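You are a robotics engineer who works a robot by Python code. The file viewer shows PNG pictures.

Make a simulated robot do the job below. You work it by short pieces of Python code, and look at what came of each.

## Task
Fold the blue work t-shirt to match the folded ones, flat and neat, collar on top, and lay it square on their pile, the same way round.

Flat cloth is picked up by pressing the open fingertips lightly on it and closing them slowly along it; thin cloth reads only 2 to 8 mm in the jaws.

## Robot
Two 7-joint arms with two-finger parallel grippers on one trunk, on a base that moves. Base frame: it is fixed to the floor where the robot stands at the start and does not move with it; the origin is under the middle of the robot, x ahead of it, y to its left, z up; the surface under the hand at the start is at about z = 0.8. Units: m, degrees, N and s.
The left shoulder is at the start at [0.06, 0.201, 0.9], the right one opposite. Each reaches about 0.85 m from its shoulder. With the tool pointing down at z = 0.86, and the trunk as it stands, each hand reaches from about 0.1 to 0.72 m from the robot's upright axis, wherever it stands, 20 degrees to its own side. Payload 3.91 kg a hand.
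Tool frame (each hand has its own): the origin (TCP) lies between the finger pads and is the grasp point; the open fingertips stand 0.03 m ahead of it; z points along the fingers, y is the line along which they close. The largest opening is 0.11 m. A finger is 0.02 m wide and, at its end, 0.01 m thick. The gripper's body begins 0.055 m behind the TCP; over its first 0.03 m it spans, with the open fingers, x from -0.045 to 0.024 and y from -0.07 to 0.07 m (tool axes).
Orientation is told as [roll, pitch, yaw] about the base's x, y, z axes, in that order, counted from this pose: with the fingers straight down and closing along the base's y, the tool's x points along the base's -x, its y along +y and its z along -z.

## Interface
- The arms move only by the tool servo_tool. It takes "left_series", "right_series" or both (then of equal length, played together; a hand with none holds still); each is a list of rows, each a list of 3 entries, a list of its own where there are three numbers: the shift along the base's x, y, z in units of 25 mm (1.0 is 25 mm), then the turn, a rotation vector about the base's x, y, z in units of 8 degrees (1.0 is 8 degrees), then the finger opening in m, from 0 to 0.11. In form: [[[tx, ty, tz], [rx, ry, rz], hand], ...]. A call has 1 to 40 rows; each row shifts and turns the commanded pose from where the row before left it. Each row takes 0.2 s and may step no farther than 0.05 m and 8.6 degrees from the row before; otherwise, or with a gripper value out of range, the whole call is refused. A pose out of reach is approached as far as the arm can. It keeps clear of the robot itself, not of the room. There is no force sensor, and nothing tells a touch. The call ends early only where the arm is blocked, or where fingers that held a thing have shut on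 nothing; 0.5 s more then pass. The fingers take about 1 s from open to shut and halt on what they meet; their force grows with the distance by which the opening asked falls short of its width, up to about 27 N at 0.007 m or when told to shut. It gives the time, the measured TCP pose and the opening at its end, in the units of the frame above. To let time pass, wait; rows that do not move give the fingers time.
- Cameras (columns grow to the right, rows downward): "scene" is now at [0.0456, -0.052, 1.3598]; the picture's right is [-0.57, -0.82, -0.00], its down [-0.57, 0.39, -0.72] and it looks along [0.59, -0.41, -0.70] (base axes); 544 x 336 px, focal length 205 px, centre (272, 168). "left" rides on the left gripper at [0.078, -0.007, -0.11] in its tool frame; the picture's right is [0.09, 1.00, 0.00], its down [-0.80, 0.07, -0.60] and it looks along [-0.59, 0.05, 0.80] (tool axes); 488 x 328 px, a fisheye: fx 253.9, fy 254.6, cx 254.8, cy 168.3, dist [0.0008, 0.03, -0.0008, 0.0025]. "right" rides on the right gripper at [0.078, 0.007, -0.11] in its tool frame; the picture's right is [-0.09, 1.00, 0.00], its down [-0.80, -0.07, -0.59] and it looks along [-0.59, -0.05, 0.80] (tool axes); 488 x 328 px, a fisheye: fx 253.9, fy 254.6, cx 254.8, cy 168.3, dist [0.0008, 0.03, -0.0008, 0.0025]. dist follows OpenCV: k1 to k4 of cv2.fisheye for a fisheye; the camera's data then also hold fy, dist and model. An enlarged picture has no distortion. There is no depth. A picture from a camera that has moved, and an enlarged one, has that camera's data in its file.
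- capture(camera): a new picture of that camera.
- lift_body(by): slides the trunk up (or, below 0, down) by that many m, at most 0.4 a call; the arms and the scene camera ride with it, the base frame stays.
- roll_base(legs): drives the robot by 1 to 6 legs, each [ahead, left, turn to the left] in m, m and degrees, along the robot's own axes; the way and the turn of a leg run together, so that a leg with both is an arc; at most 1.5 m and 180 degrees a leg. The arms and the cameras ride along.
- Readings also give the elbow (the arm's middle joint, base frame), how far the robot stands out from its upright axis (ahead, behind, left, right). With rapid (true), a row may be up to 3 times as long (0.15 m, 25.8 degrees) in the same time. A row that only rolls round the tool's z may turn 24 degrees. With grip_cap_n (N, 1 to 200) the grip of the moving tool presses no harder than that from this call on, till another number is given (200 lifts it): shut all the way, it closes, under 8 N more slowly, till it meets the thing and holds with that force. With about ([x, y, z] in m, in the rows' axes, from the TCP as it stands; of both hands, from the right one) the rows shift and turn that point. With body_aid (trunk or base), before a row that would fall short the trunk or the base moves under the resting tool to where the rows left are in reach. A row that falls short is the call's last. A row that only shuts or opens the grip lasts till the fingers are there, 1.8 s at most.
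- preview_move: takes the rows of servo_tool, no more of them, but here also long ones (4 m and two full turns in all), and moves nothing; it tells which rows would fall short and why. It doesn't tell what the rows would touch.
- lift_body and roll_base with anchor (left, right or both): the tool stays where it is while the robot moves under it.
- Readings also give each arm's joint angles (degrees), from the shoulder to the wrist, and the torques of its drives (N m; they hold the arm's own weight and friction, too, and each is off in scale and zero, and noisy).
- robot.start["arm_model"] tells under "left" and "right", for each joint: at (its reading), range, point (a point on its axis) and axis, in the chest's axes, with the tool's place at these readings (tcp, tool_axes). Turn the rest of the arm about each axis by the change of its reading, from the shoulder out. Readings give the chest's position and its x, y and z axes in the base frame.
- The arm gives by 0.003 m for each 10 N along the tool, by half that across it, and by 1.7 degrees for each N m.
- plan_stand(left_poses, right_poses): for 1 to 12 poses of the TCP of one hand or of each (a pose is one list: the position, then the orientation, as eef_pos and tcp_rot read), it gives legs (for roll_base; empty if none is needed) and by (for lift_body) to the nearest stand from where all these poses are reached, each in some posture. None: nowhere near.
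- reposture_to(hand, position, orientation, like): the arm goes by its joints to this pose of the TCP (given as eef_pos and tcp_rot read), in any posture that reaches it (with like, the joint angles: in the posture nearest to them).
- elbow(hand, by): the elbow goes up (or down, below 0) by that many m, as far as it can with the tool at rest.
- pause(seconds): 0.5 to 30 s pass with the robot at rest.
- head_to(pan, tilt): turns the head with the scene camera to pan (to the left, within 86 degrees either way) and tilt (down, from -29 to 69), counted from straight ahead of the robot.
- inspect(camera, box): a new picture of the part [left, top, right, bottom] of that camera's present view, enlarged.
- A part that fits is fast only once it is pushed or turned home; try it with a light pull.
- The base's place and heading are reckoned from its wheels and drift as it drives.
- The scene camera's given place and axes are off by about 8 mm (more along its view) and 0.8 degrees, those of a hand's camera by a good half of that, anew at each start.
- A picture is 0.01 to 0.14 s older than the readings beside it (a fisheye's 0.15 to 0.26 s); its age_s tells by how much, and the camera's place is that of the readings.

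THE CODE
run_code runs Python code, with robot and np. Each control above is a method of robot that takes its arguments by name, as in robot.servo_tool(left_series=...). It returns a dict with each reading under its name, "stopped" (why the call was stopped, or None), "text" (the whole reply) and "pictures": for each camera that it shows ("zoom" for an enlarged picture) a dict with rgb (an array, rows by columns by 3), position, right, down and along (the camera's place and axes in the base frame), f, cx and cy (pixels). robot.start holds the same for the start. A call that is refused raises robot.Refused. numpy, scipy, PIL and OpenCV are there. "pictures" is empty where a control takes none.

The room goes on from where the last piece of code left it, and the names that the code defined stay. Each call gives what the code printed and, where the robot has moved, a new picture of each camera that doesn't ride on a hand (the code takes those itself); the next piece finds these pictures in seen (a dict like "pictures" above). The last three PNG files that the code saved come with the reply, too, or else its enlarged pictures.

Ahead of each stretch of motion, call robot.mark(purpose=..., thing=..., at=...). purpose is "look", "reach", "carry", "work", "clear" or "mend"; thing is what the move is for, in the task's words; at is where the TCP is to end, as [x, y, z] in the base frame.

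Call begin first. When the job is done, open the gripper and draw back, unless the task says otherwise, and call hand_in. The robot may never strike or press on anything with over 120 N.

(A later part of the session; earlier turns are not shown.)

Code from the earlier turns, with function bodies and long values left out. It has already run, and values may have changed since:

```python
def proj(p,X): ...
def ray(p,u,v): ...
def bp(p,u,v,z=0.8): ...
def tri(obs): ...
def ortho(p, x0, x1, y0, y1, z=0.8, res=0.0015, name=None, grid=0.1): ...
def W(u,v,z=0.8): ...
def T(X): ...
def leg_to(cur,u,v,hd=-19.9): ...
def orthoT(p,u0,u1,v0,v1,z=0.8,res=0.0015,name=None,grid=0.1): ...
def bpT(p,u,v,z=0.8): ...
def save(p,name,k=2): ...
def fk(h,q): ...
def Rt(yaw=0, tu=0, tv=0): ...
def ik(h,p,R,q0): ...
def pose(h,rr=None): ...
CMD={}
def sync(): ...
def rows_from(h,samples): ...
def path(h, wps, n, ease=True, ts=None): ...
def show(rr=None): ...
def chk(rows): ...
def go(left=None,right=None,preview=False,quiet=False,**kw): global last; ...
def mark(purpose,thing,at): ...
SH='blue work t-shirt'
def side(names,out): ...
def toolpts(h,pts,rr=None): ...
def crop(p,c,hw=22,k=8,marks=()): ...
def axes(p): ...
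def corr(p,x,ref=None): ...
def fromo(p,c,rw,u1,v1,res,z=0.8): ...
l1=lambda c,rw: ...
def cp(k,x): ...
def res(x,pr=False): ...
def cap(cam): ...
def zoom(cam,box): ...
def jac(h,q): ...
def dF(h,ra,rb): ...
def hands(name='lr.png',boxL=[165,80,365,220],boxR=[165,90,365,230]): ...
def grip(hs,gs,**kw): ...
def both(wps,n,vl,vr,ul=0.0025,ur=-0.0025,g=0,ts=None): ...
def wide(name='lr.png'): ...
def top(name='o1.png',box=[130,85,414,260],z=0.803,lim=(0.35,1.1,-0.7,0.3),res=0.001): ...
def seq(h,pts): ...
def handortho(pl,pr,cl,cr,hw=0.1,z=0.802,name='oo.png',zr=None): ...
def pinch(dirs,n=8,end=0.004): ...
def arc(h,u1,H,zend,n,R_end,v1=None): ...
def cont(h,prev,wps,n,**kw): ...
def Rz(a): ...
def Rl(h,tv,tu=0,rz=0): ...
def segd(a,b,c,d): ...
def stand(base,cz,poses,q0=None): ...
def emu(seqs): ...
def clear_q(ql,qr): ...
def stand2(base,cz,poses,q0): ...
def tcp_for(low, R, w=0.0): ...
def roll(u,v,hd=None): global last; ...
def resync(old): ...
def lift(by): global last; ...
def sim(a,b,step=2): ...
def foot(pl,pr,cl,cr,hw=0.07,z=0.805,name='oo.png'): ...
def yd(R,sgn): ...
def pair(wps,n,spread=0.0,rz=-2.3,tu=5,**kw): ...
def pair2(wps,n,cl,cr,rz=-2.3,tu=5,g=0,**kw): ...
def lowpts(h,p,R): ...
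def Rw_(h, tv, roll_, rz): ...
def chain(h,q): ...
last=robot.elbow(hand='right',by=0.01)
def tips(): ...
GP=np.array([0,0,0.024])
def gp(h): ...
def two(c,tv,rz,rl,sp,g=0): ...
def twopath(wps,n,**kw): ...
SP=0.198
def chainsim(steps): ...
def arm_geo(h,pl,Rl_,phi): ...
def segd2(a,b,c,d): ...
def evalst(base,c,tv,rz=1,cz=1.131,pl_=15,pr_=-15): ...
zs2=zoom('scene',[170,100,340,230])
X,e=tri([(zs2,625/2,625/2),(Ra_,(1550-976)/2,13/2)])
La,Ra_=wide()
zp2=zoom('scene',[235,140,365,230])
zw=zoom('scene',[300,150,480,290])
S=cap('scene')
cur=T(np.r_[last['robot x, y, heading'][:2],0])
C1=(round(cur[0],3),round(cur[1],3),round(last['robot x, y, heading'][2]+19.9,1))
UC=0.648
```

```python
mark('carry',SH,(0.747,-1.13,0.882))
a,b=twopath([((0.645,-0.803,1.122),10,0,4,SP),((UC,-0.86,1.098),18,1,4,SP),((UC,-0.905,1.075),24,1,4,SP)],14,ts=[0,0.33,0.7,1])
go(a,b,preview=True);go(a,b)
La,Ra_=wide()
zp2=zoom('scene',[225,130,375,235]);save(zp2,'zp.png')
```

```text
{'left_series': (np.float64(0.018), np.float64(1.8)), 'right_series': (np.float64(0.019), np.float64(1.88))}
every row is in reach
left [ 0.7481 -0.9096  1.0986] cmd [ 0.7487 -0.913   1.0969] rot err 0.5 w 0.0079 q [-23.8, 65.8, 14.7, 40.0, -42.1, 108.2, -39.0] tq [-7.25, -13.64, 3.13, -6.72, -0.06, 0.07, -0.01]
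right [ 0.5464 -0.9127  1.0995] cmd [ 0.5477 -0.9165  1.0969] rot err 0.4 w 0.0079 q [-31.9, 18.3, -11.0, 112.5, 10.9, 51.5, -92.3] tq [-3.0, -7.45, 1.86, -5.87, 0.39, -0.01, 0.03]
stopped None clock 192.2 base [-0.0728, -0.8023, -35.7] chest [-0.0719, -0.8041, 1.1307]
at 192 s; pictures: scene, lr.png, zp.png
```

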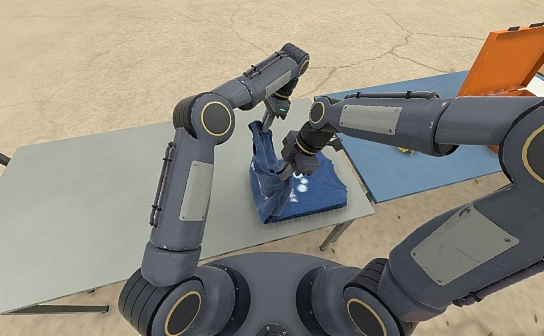

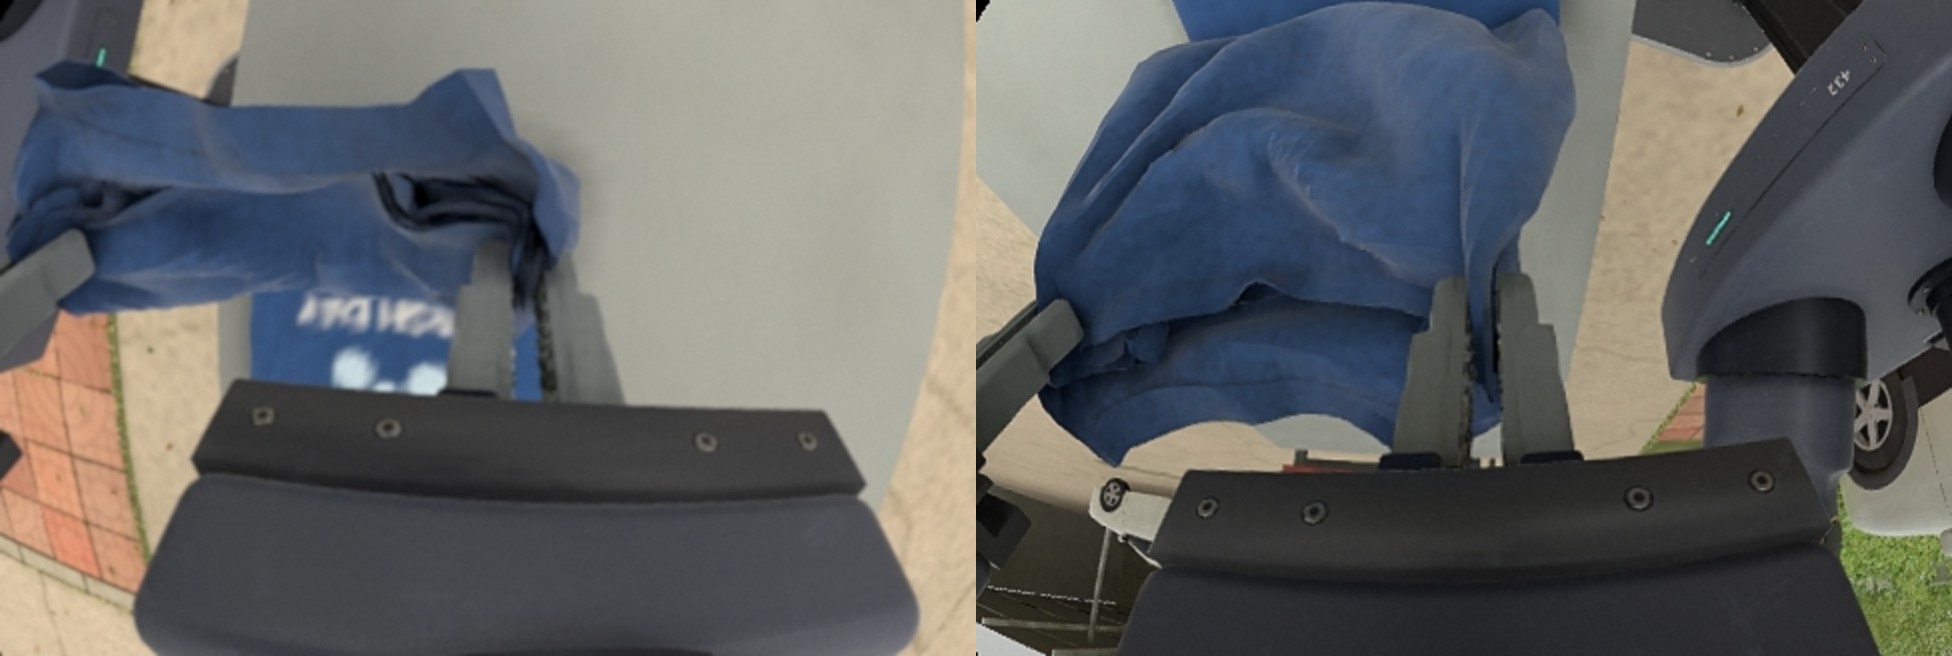

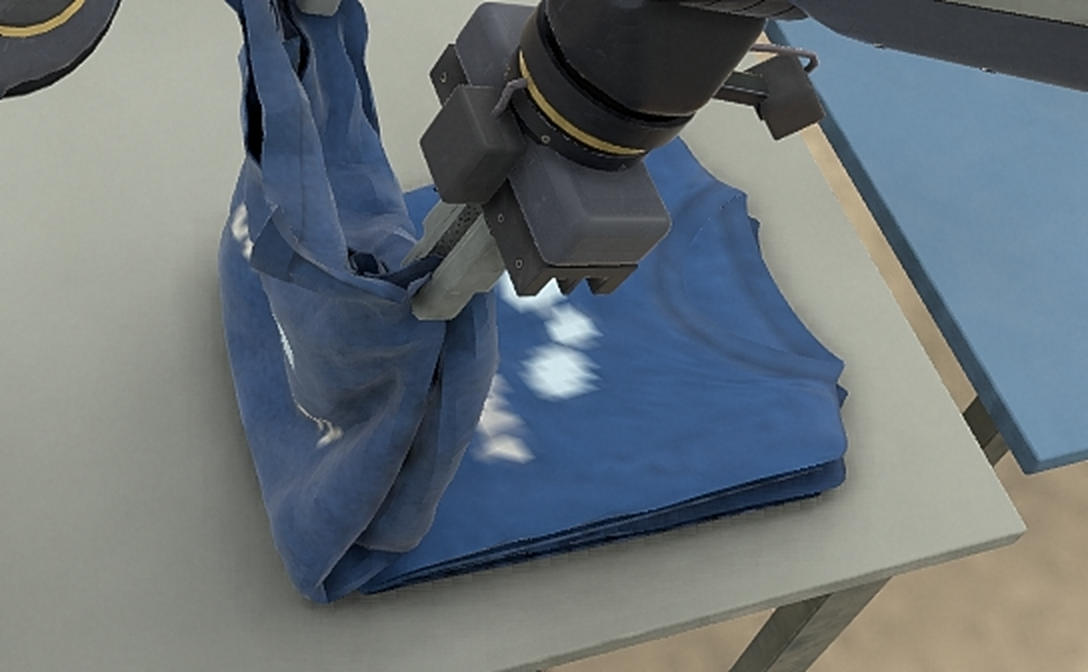

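```python
show()
old={h:(pose(h),CMD[h][:]) for h in('left','right')}
lg=leg_to(last['robot x, y, heading'],0.21,-1.05,-19.9-25);print(lg)
mark('carry',SH,(0.747,-1.13,0.882))
last=robot.roll_base(legs=[lg],anchor='both')
print(last['stopped'])
for h in('left','right'): print(h,'moved',np.round(pose(h)[0]-old[h][0][0],4))
resync(old);show()
print(clear_q(last['left_joint angles'],last['right_joint angles']),T(np.r_[last['robot x, y, heading'][:2],0]))
La,Ra_=wide()
```

```text
left [ 0.7481 -0.9096  1.0986] cmd [ 0.7487 -0.913   1.0969] rot err 0.5 w 0.0079 q [-23.8, 65.8, 14.7, 40.0, -42.1, 108.2, -39.0] tq [-7.25, -13.64, 3.13, -6.72, -0.06, 0.07, -0.01]
right [ 0.5464 -0.9127  1.0995] cmd [ 0.5477 -0.9165  1.0969] rot err 0.4 w 0.0079 q [-31.9, 18.3, -11.0, 112.5, 10.9, 51.5, -92.3] tq [-3.0, -7.45, 1.86, -5.87, 0.39, -0.01, 0.03]
stopped None clock 192.2 base [-0.0728, -0.8023, -35.7] chest [-0.0719, -0.8041, 1.1307]
[0.09953958111327056, -0.2522417541524214, -9.199999999999996]
None
left moved [-0.001  -0.002  -0.0006]
right moved [-0.0003 -0.0024 -0.0001]
left [ 0.7471 -0.9116  1.098 ] cmd [ 0.7477 -0.9151  1.0963] rot err 0.5 w 0.0079 q [10.2, 23.8, 8.5, 91.8, -43.0, 84.0, -51.3] tq [-4.59, -8.48, 3.66, -6.88, -0.14, 0.18, -0.11]
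right [ 0.5461 -0.9152  1.0994] cmd [ 0.5473 -0.919   1.0968] rot err 0.4 w 0.0079 q [-64.7, 46.6, -2.5, 87.9, 13.5, 46.6, -61.5] tq [-2.18, -14.17, 1.19, -6.62, 0.3, -0.17, 0.03]
stopped None clock 198.5 base [-0.1616, -1.0609, -45.1] chest [-0.161, -1.0597, 1.1304]
(np.float64(0.046), (0, 2)) [ 0.2091581  -1.05255701  0.        ]
at 199 s; pictures: scene, lr.png
```

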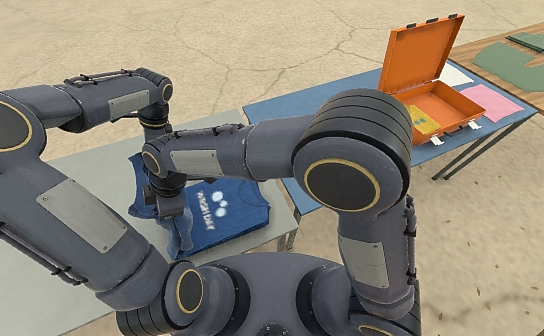

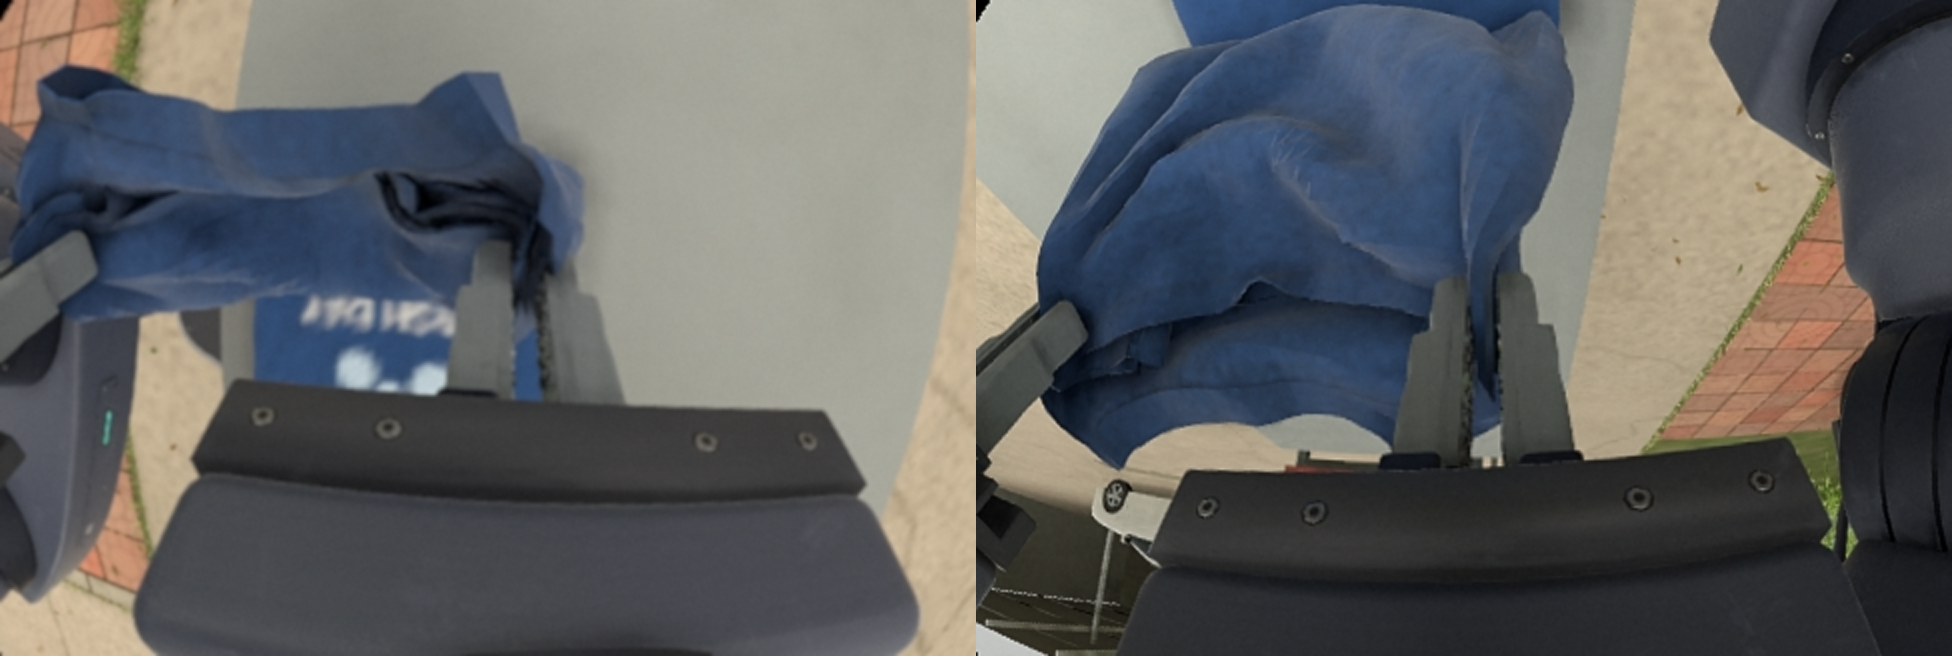

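```python
import inspect as _i
show()
print(CMD)
ps=cap('scene'); save(ps,'s0.png')
hands()
```

```text
left [ 0.7471 -0.9116  1.098 ] cmd [ 0.7477 -0.9151  1.0963] rot err 0.5 w 0.0079 q [10.2, 23.8, 8.5, 91.8, -43.0, 84.0, -51.3] tq [-4.59, -8.48, 3.66, -6.88, -0.14, 0.18, -0.11]
right [ 0.5461 -0.9152  1.0994] cmd [ 0.5473 -0.919   1.0968] rot err 0.4 w 0.0079 q [-64.7, 46.6, -2.5, 87.9, 13.5, 46.6, -61.5] tq [-2.18, -14.17, 1.19, -6.62, 0.3, -0.17, 0.03]
stopped None clock 198.5 base [-0.1616, -1.0609, -45.1] chest [-0.161, -1.0597, 1.1304]
{'left': [array([ 0.74769935, -0.91505415,  1.09626171]), array([[ 0.01881281,  0.99701169, -0.07492503],
       [ 0.9131044 ,  0.01339435,  0.40750575],
       [ 0.40729157, -0.0760807 , -0.91012378]]), np.float64(0.0)], 'right': [array([ 0.54733449, -0.91896251,  1.09676148]), array([[ 0.03632951, -0.99773358,  0.05663806],
       [-0.91254494, -0.01001834,  0.40885372],
       [-0.40735967, -0.06653823, -0.91084069]]), np.float64(0.0)]}
at 199 s; pictures: s0.png, lr.png
```

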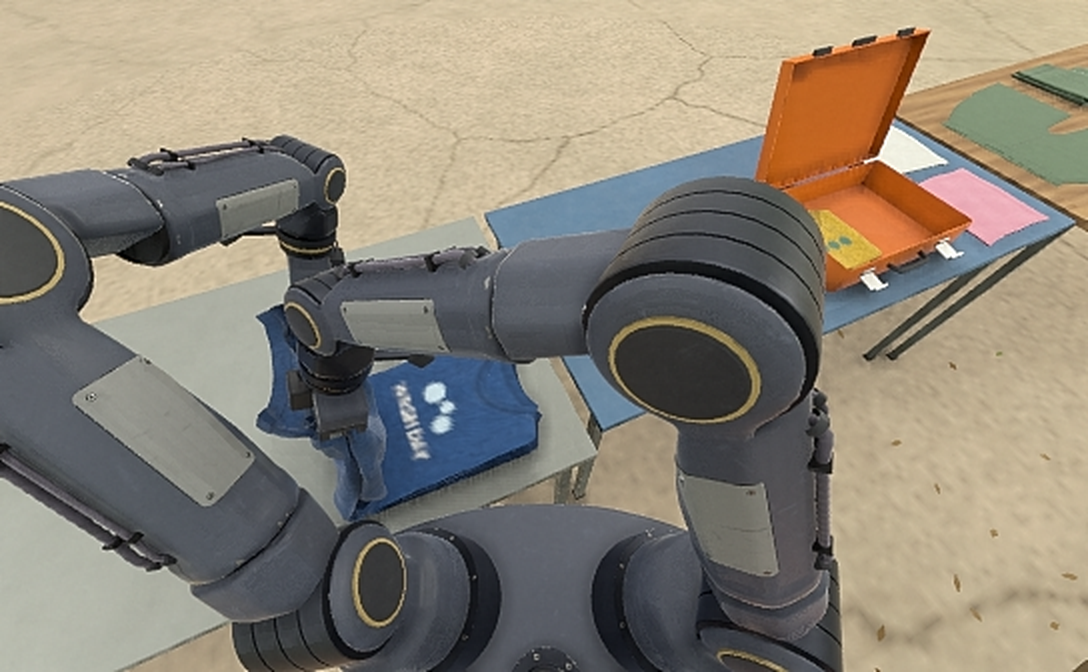

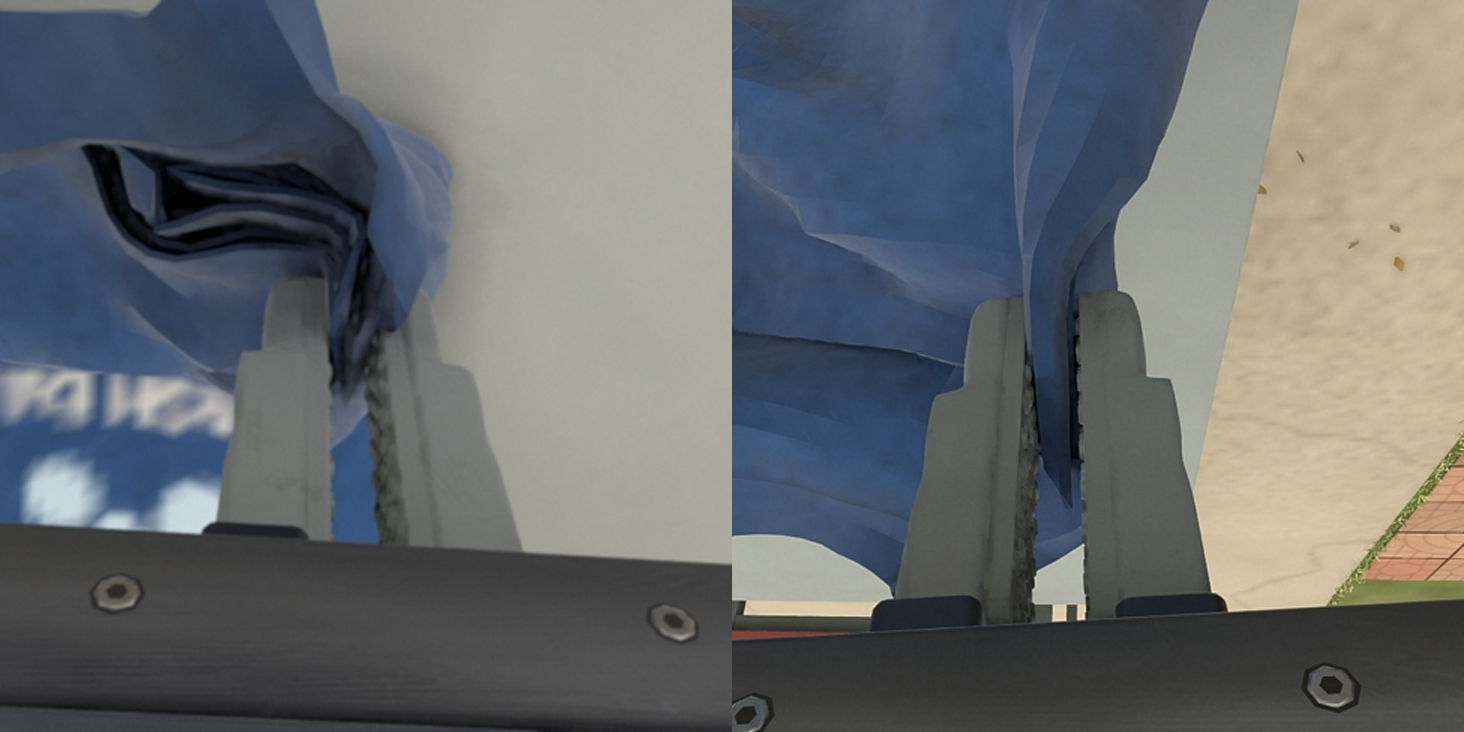

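```python
z=zoom('scene',[120,140,300,275]); save(z,'z0.png')
orthoT(z,0.42,0.88,-1.30,-0.72,z=0.826,res=0.0006,name='o0.png',grid=0.05)
a,b=wide()
```

```text
at 199 s; pictures: z0.png, o0.png, lr.png
```

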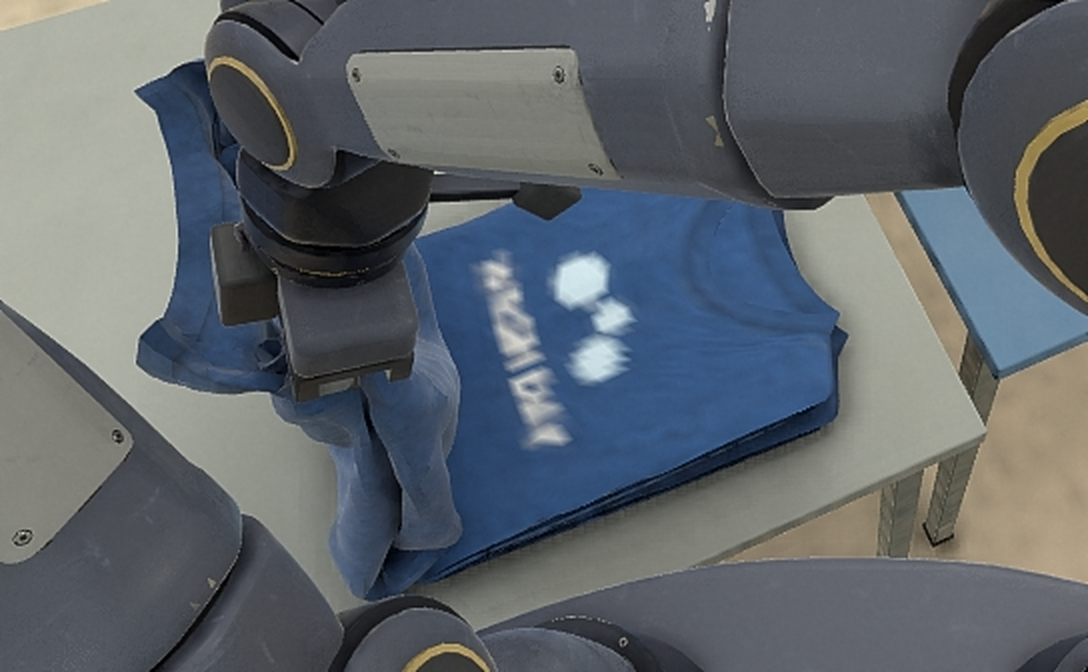

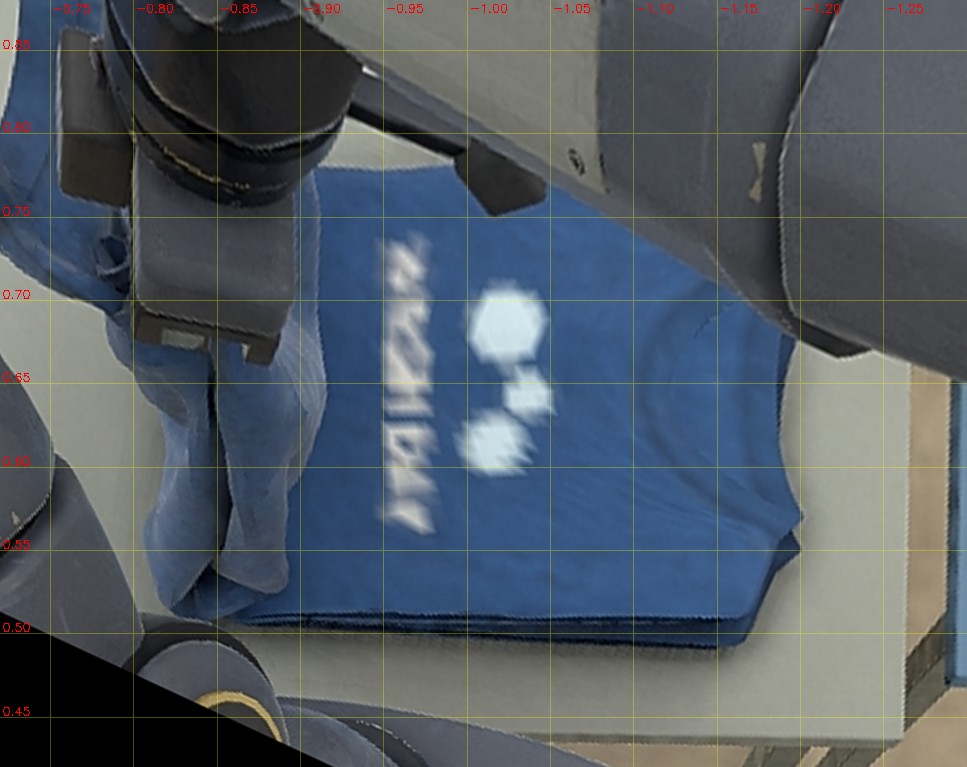

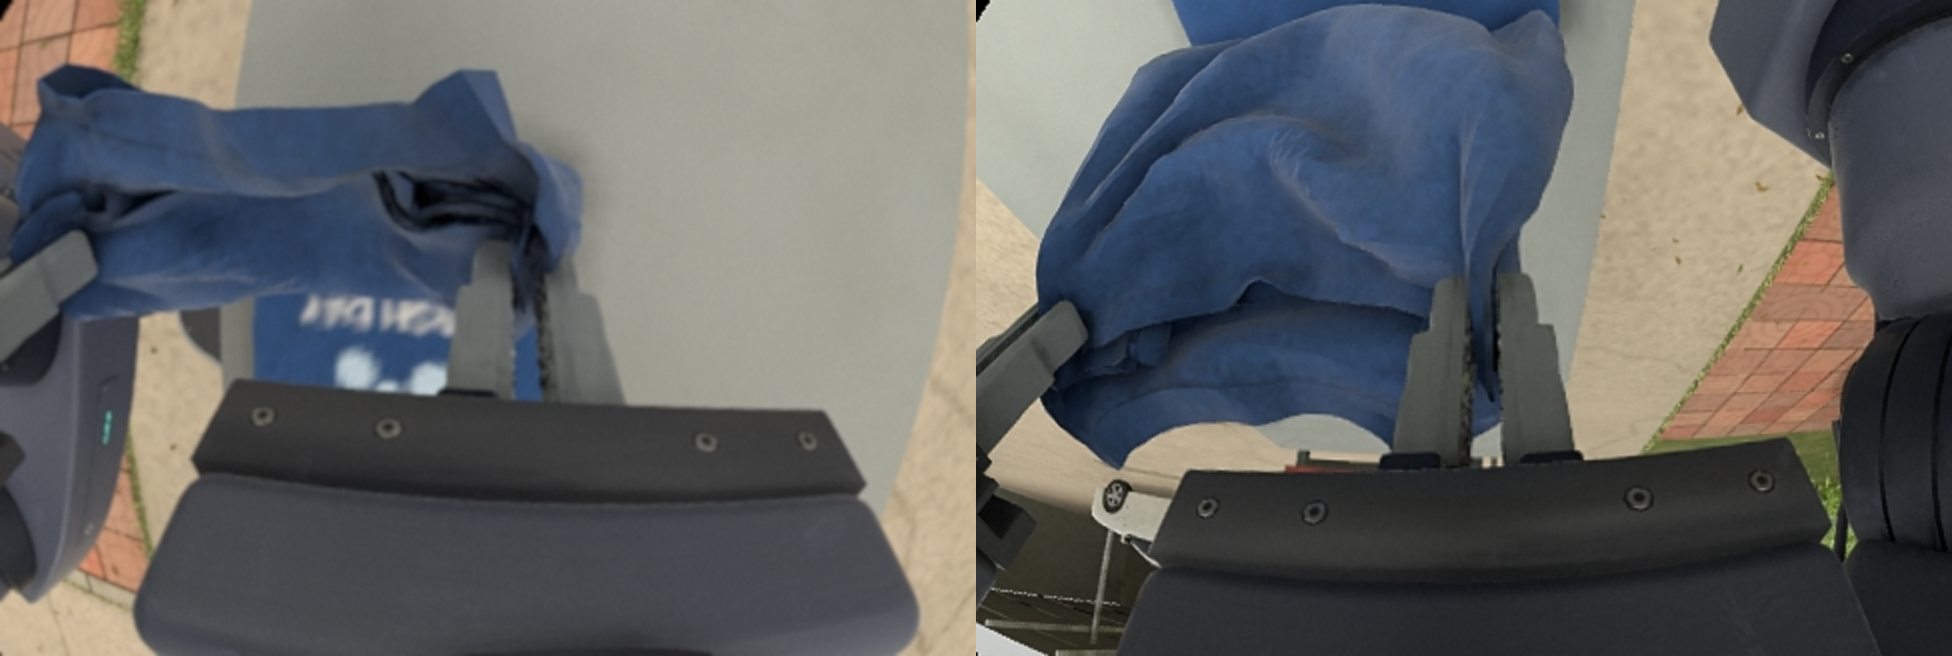

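```python
UC=0.647
mark('carry',SH,(UC,-1.11,0.87))
a,b=twopath([((UC,-0.995,1.012),38,1,4,SP),((UC,-1.07,0.93),50,1,4,SP)],11)
print(sim(a,b))
go(a,b,preview=True)
```

```text
[(0.053, 0.0), (0.074, 0.0), (0.088, 0.0), (0.095, 0.0), (0.097, 0.0), (0.097, 0.0), (0.097, 0.0)] [-11.  69.   3.  67. -51.  98. -28.] [  -2.   59.   26.  111.   23.   24. -119.]
None
{'left_series': (np.float64(0.0257), np.float64(3.12)), 'right_series': (np.float64(0.0257), np.float64(3.13))}
every row is in reach
at 199 s; pictures: scene
```

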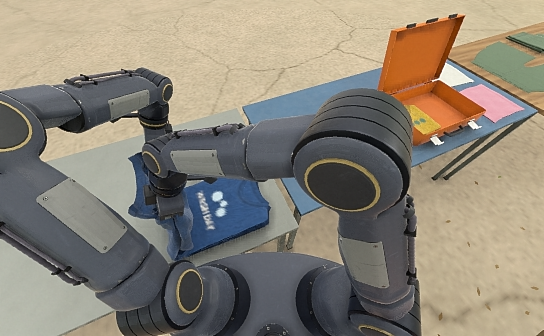

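```python
go(a,b)
z=zoom('scene',[120,140,300,275]); save(z,'z0.png')
orthoT(z,0.42,0.88,-1.30,-0.72,z=0.835,res=0.0006,name='o0.png',grid=0.05)
pl,pr=wide()
```

```text
left [ 0.7456 -1.0843  0.9473] cmd [ 0.7474 -1.0866  0.9454] rot err 0.7 w 0.0079 q [-10.3, 67.3, 3.4, 68.8, -50.8, 97.5, -27.3] tq [-8.85, -12.3, 3.13, -5.59, -0.05, 0.52, 0.01]
right [ 0.5451 -1.0866  0.9485] cmd [ 0.5473 -1.0901  0.9454] rot err 0.6 w 0.0079 q [-3.5, 58.0, 24.9, 111.8, 26.1, 23.8, -120.3] tq [-4.5, -13.89, 4.55, -1.73, 0.34, 0.39, 0.06]
stopped None clock 202.3 base [-0.1616, -1.0607, -45.1] chest [-0.1612, -1.061, 1.1311]
at 203 s; pictures: scene, z0.png, o0.png, lr.png
```

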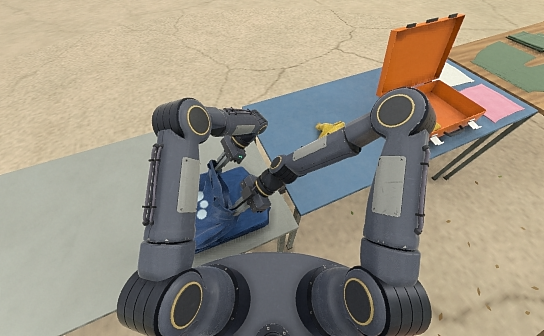

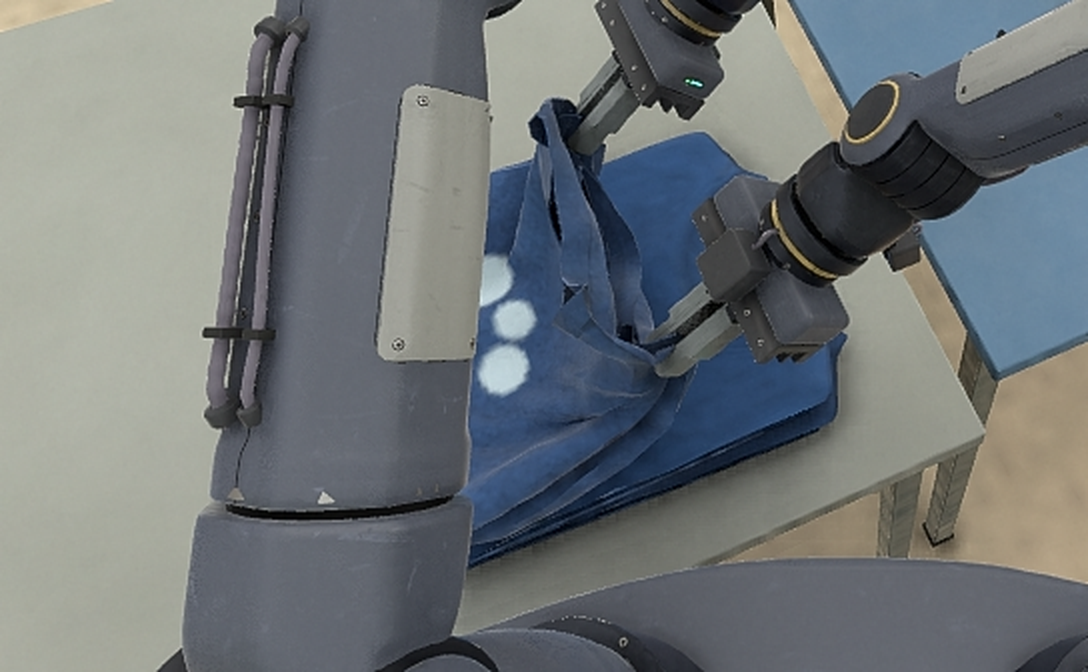

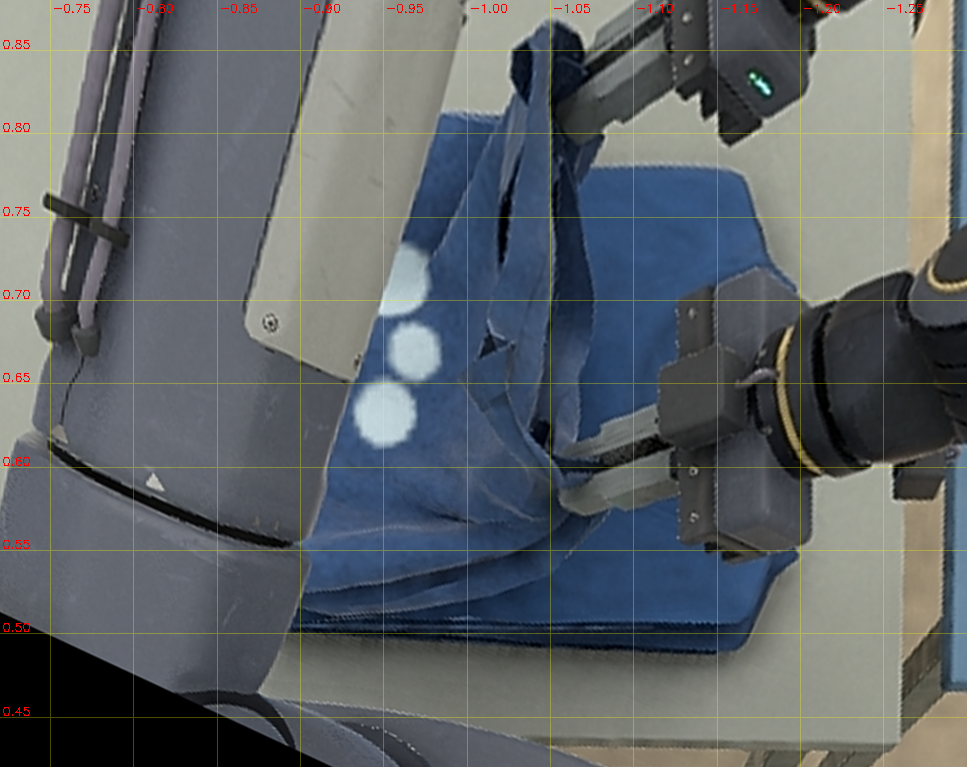

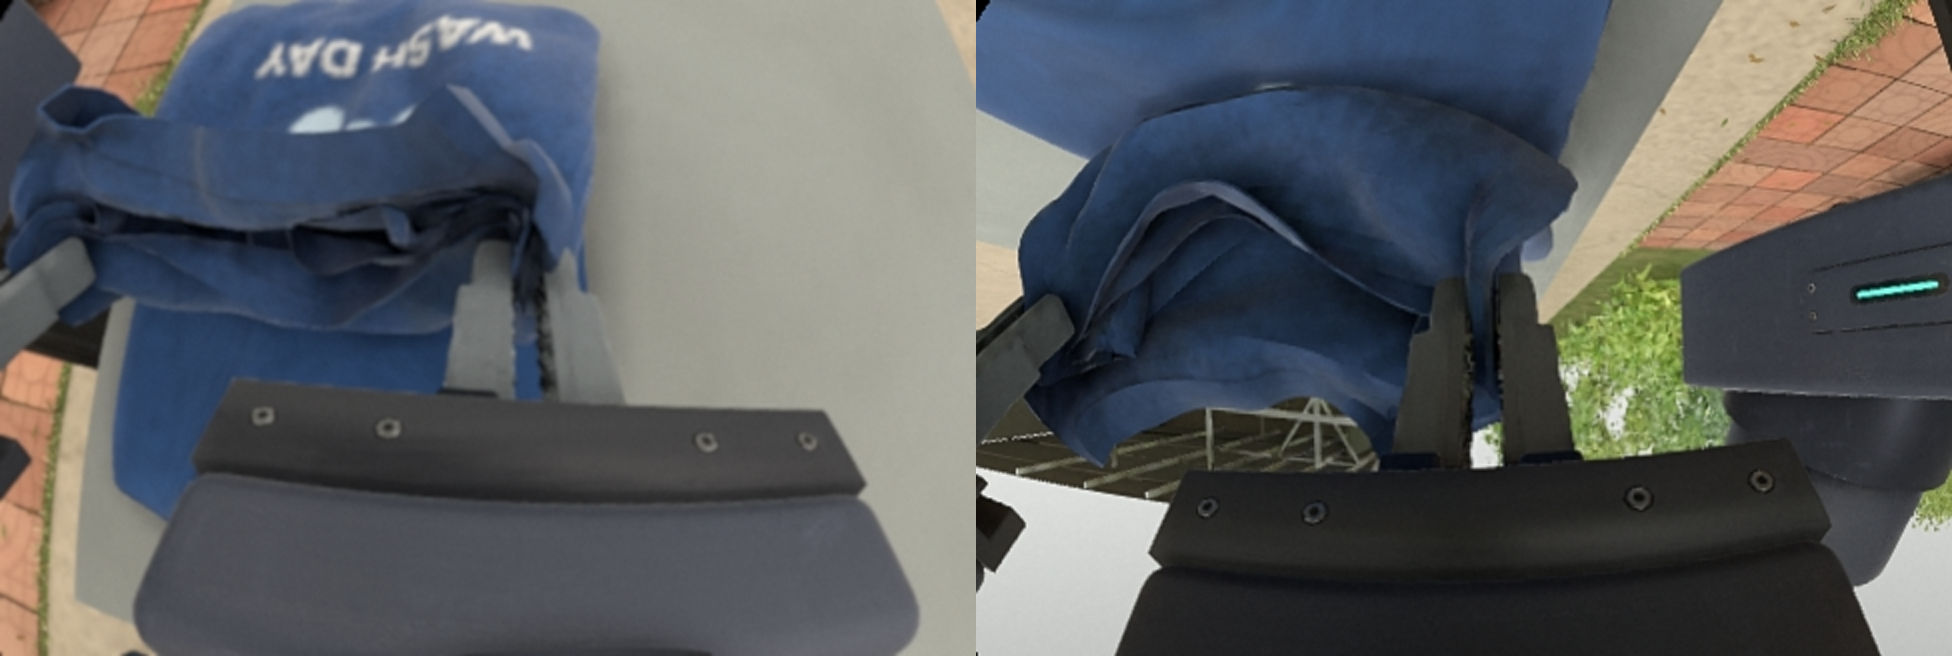

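```python
show()
pl=cap('left')
zl=zoom('left',[60,0,330,180]); save(zl,'zl.png')
orthoT(pl,0.42,0.88,-1.10,-0.72,z=0.84,res=0.0006,name='o1.png',grid=0.05)
print(T(pl['position']),T(pl['along']))
```

```text
left [ 0.7456 -1.0843  0.9473] cmd [ 0.7474 -1.0866  0.9454] rot err 0.7 w 0.0079 q [-10.3, 67.3, 3.4, 68.8, -50.8, 97.5, -27.3] tq [-8.85, -12.3, 3.13, -5.59, -0.05, 0.52, 0.01]
right [ 0.5451 -1.0866  0.9485] cmd [ 0.5473 -1.0901  0.9454] rot err 0.6 w 0.0079 q [-3.5, 58.0, 24.9, 111.8, 26.1, 23.8, -120.3] tq [-4.5, -13.89, 4.55, -1.73, 0.34, 0.39, 0.06]
stopped None clock 202.3 base [-0.1616, -1.0607, -45.1] chest [-0.1612, -1.061, 1.1311]
[ 0.74264567 -1.12148267  1.08122292] [-0.01005893  0.23675013 -0.97167327]
at 207 s; pictures: zl.png, o1.png
```

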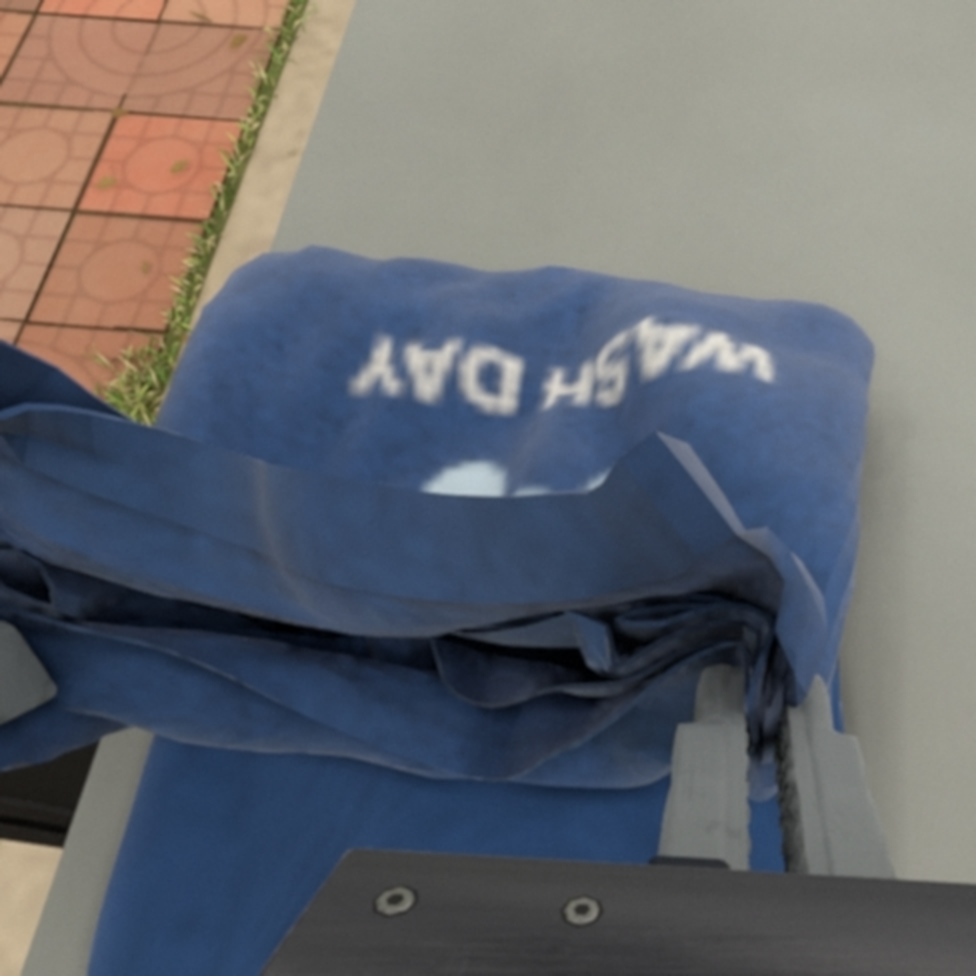

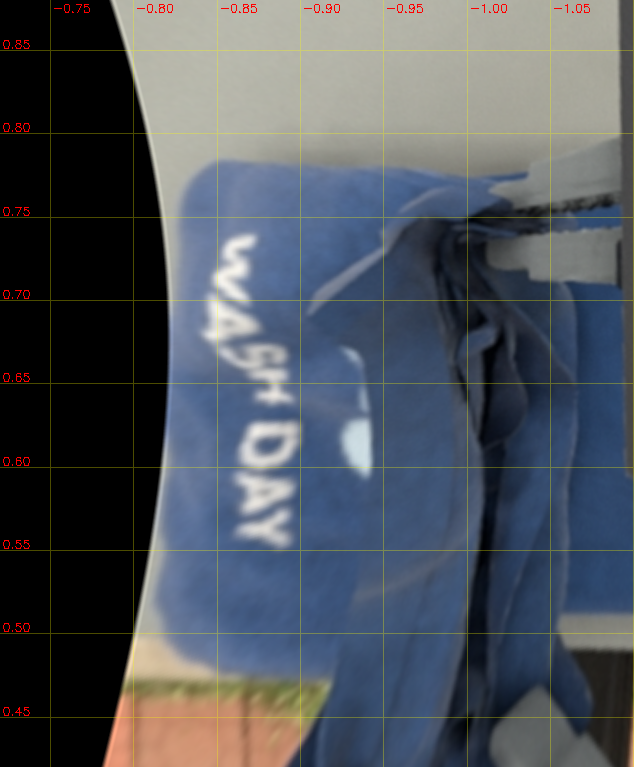

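```python
a,b=twopath([((UC,-1.128,0.872),(58,55),1,4,SP)],7)
print(sim(a,b))
print(robot.preview_move(left_series=rows_from('left',a),right_series=rows_from('right',b))['text'])
go(a,b)
z=zoom('scene',[120,140,300,275]); save(z,'z0.png')
orthoT(z,0.42,0.88,-1.30,-0.72,z=0.845,res=0.0006,name='o0.png',grid=0.05)
pl,pr=wide()
```

```text
[(0.097, 0.0), (0.093, 0.0), (0.087, 0.0), (0.083, 0.0), (0.083, 0.0)] [-15.  89.   1.  42. -52. 108. -32.] [  11.   67.   23.  106.   21.   30. -132.]
None
every row is in reach
left [ 0.7456 -1.1454  0.8872] cmd [ 0.7472 -1.1466  0.8847] rot err 0.5 w 0.0079 q [-14.9, 87.8, 0.8, 44.3, -51.4, 107.6, -30.6] tq [-8.72, -13.73, 1.75, -5.03, -0.16, 0.35, -0.04]
right [ 0.5452 -1.1464  0.889 ] cmd [ 0.5474 -1.1494  0.8857] rot err 0.4 w 0.0079 q [10.7, 66.7, 23.9, 107.1, 20.7, 29.6, -131.0] tq [-4.42, -13.73, 4.55, -0.52, 0.3, 0.58, 0.0]
stopped None clock 208.5 base [-0.1616, -1.0607, -45.1] chest [-0.1614, -1.0614, 1.1311]
at 209 s; pictures: scene, z0.png, o0.png, lr.png
```

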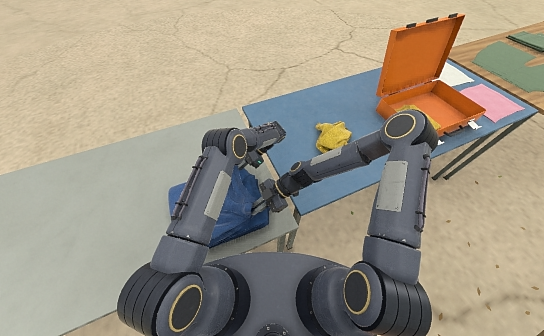

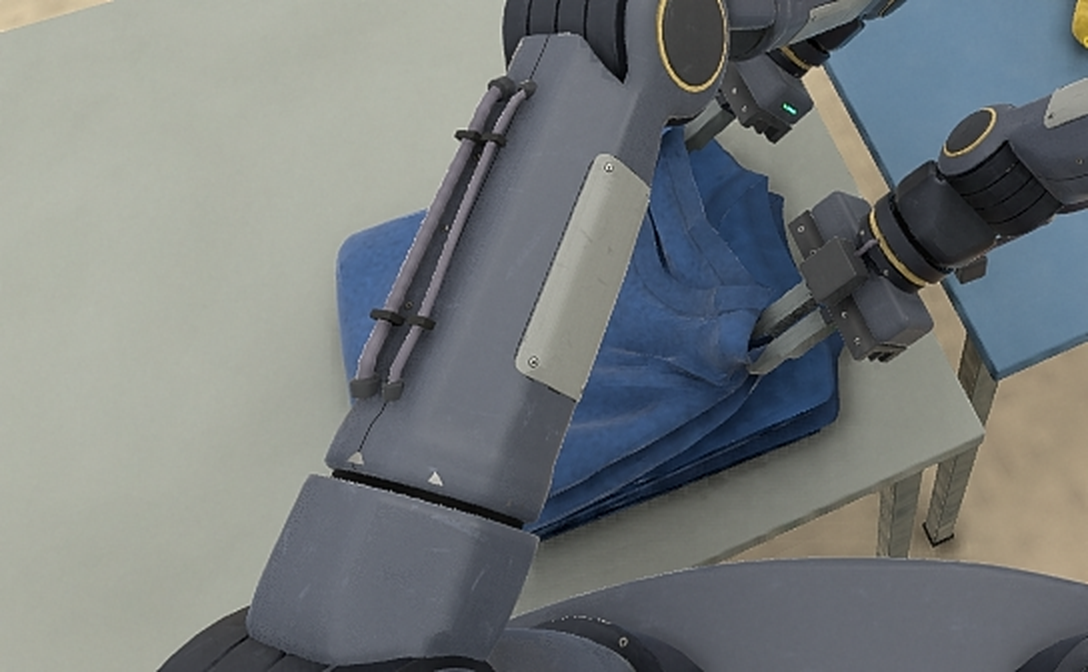

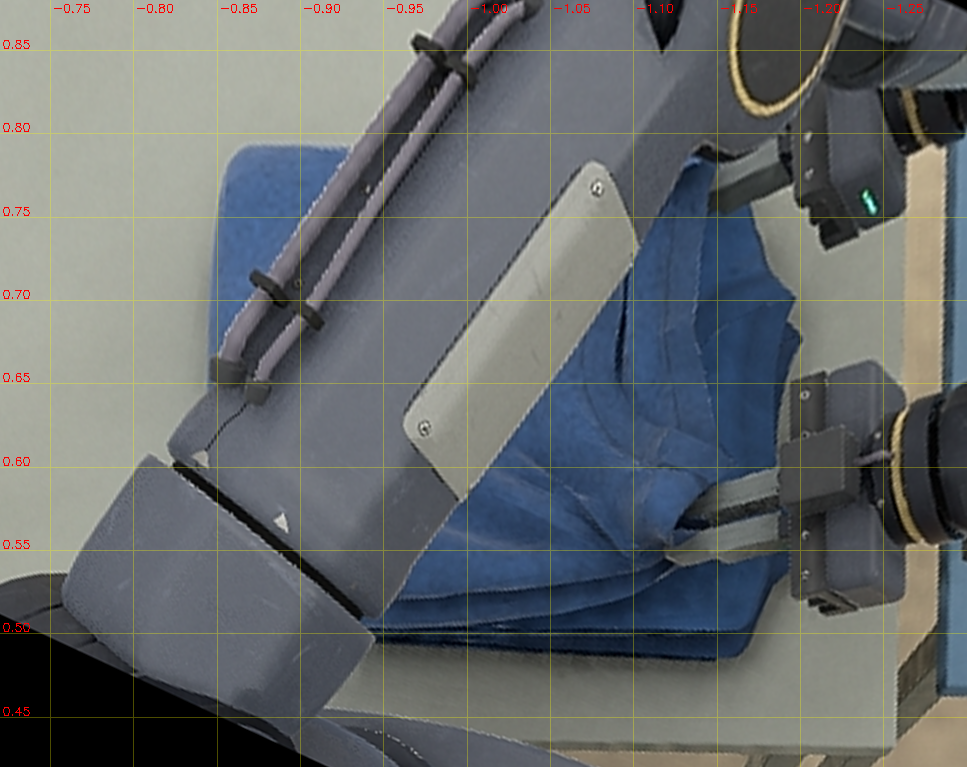

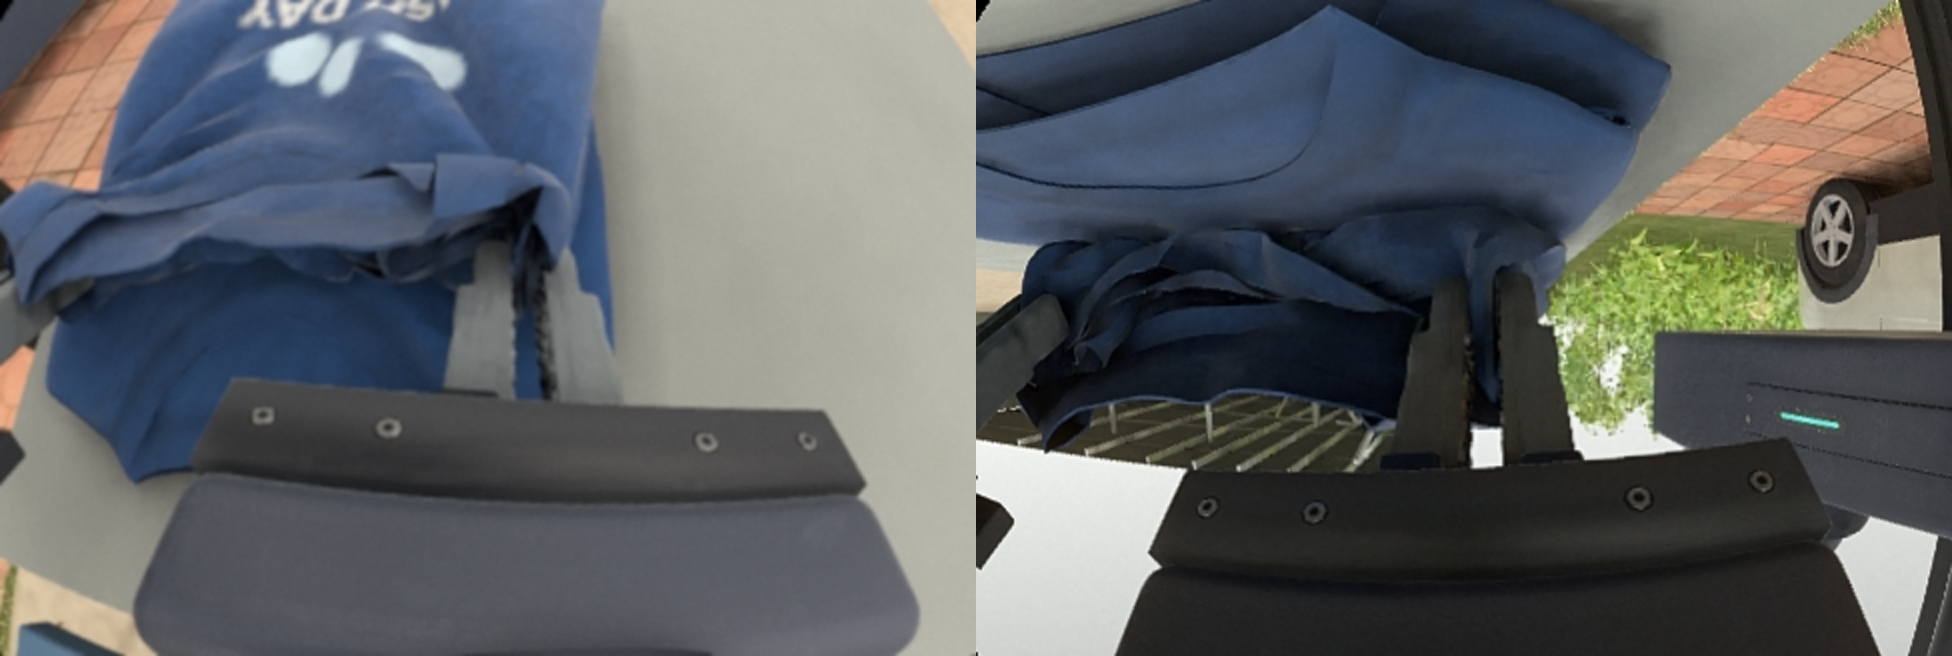

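```python
z=zoom('scene',[195,160,285,250]); save(z,'z0.png')
zl=zoom('left',[20,0,330,220]); save(zl,'zl.png')
orthoT(cap('left'),0.44,0.86,-1.22,-0.86,z=0.85,res=0.0005,name='o1.png',grid=0.05)
print(GP, gp('left'),gp('right'))
```

```text
[0.    0.    0.024] [ 0.74598492 -1.12627221  0.872     ] [ 0.54801508 -1.12972779  0.872     ]
at 213 s; pictures: z0.png, zl.png, o1.png
```

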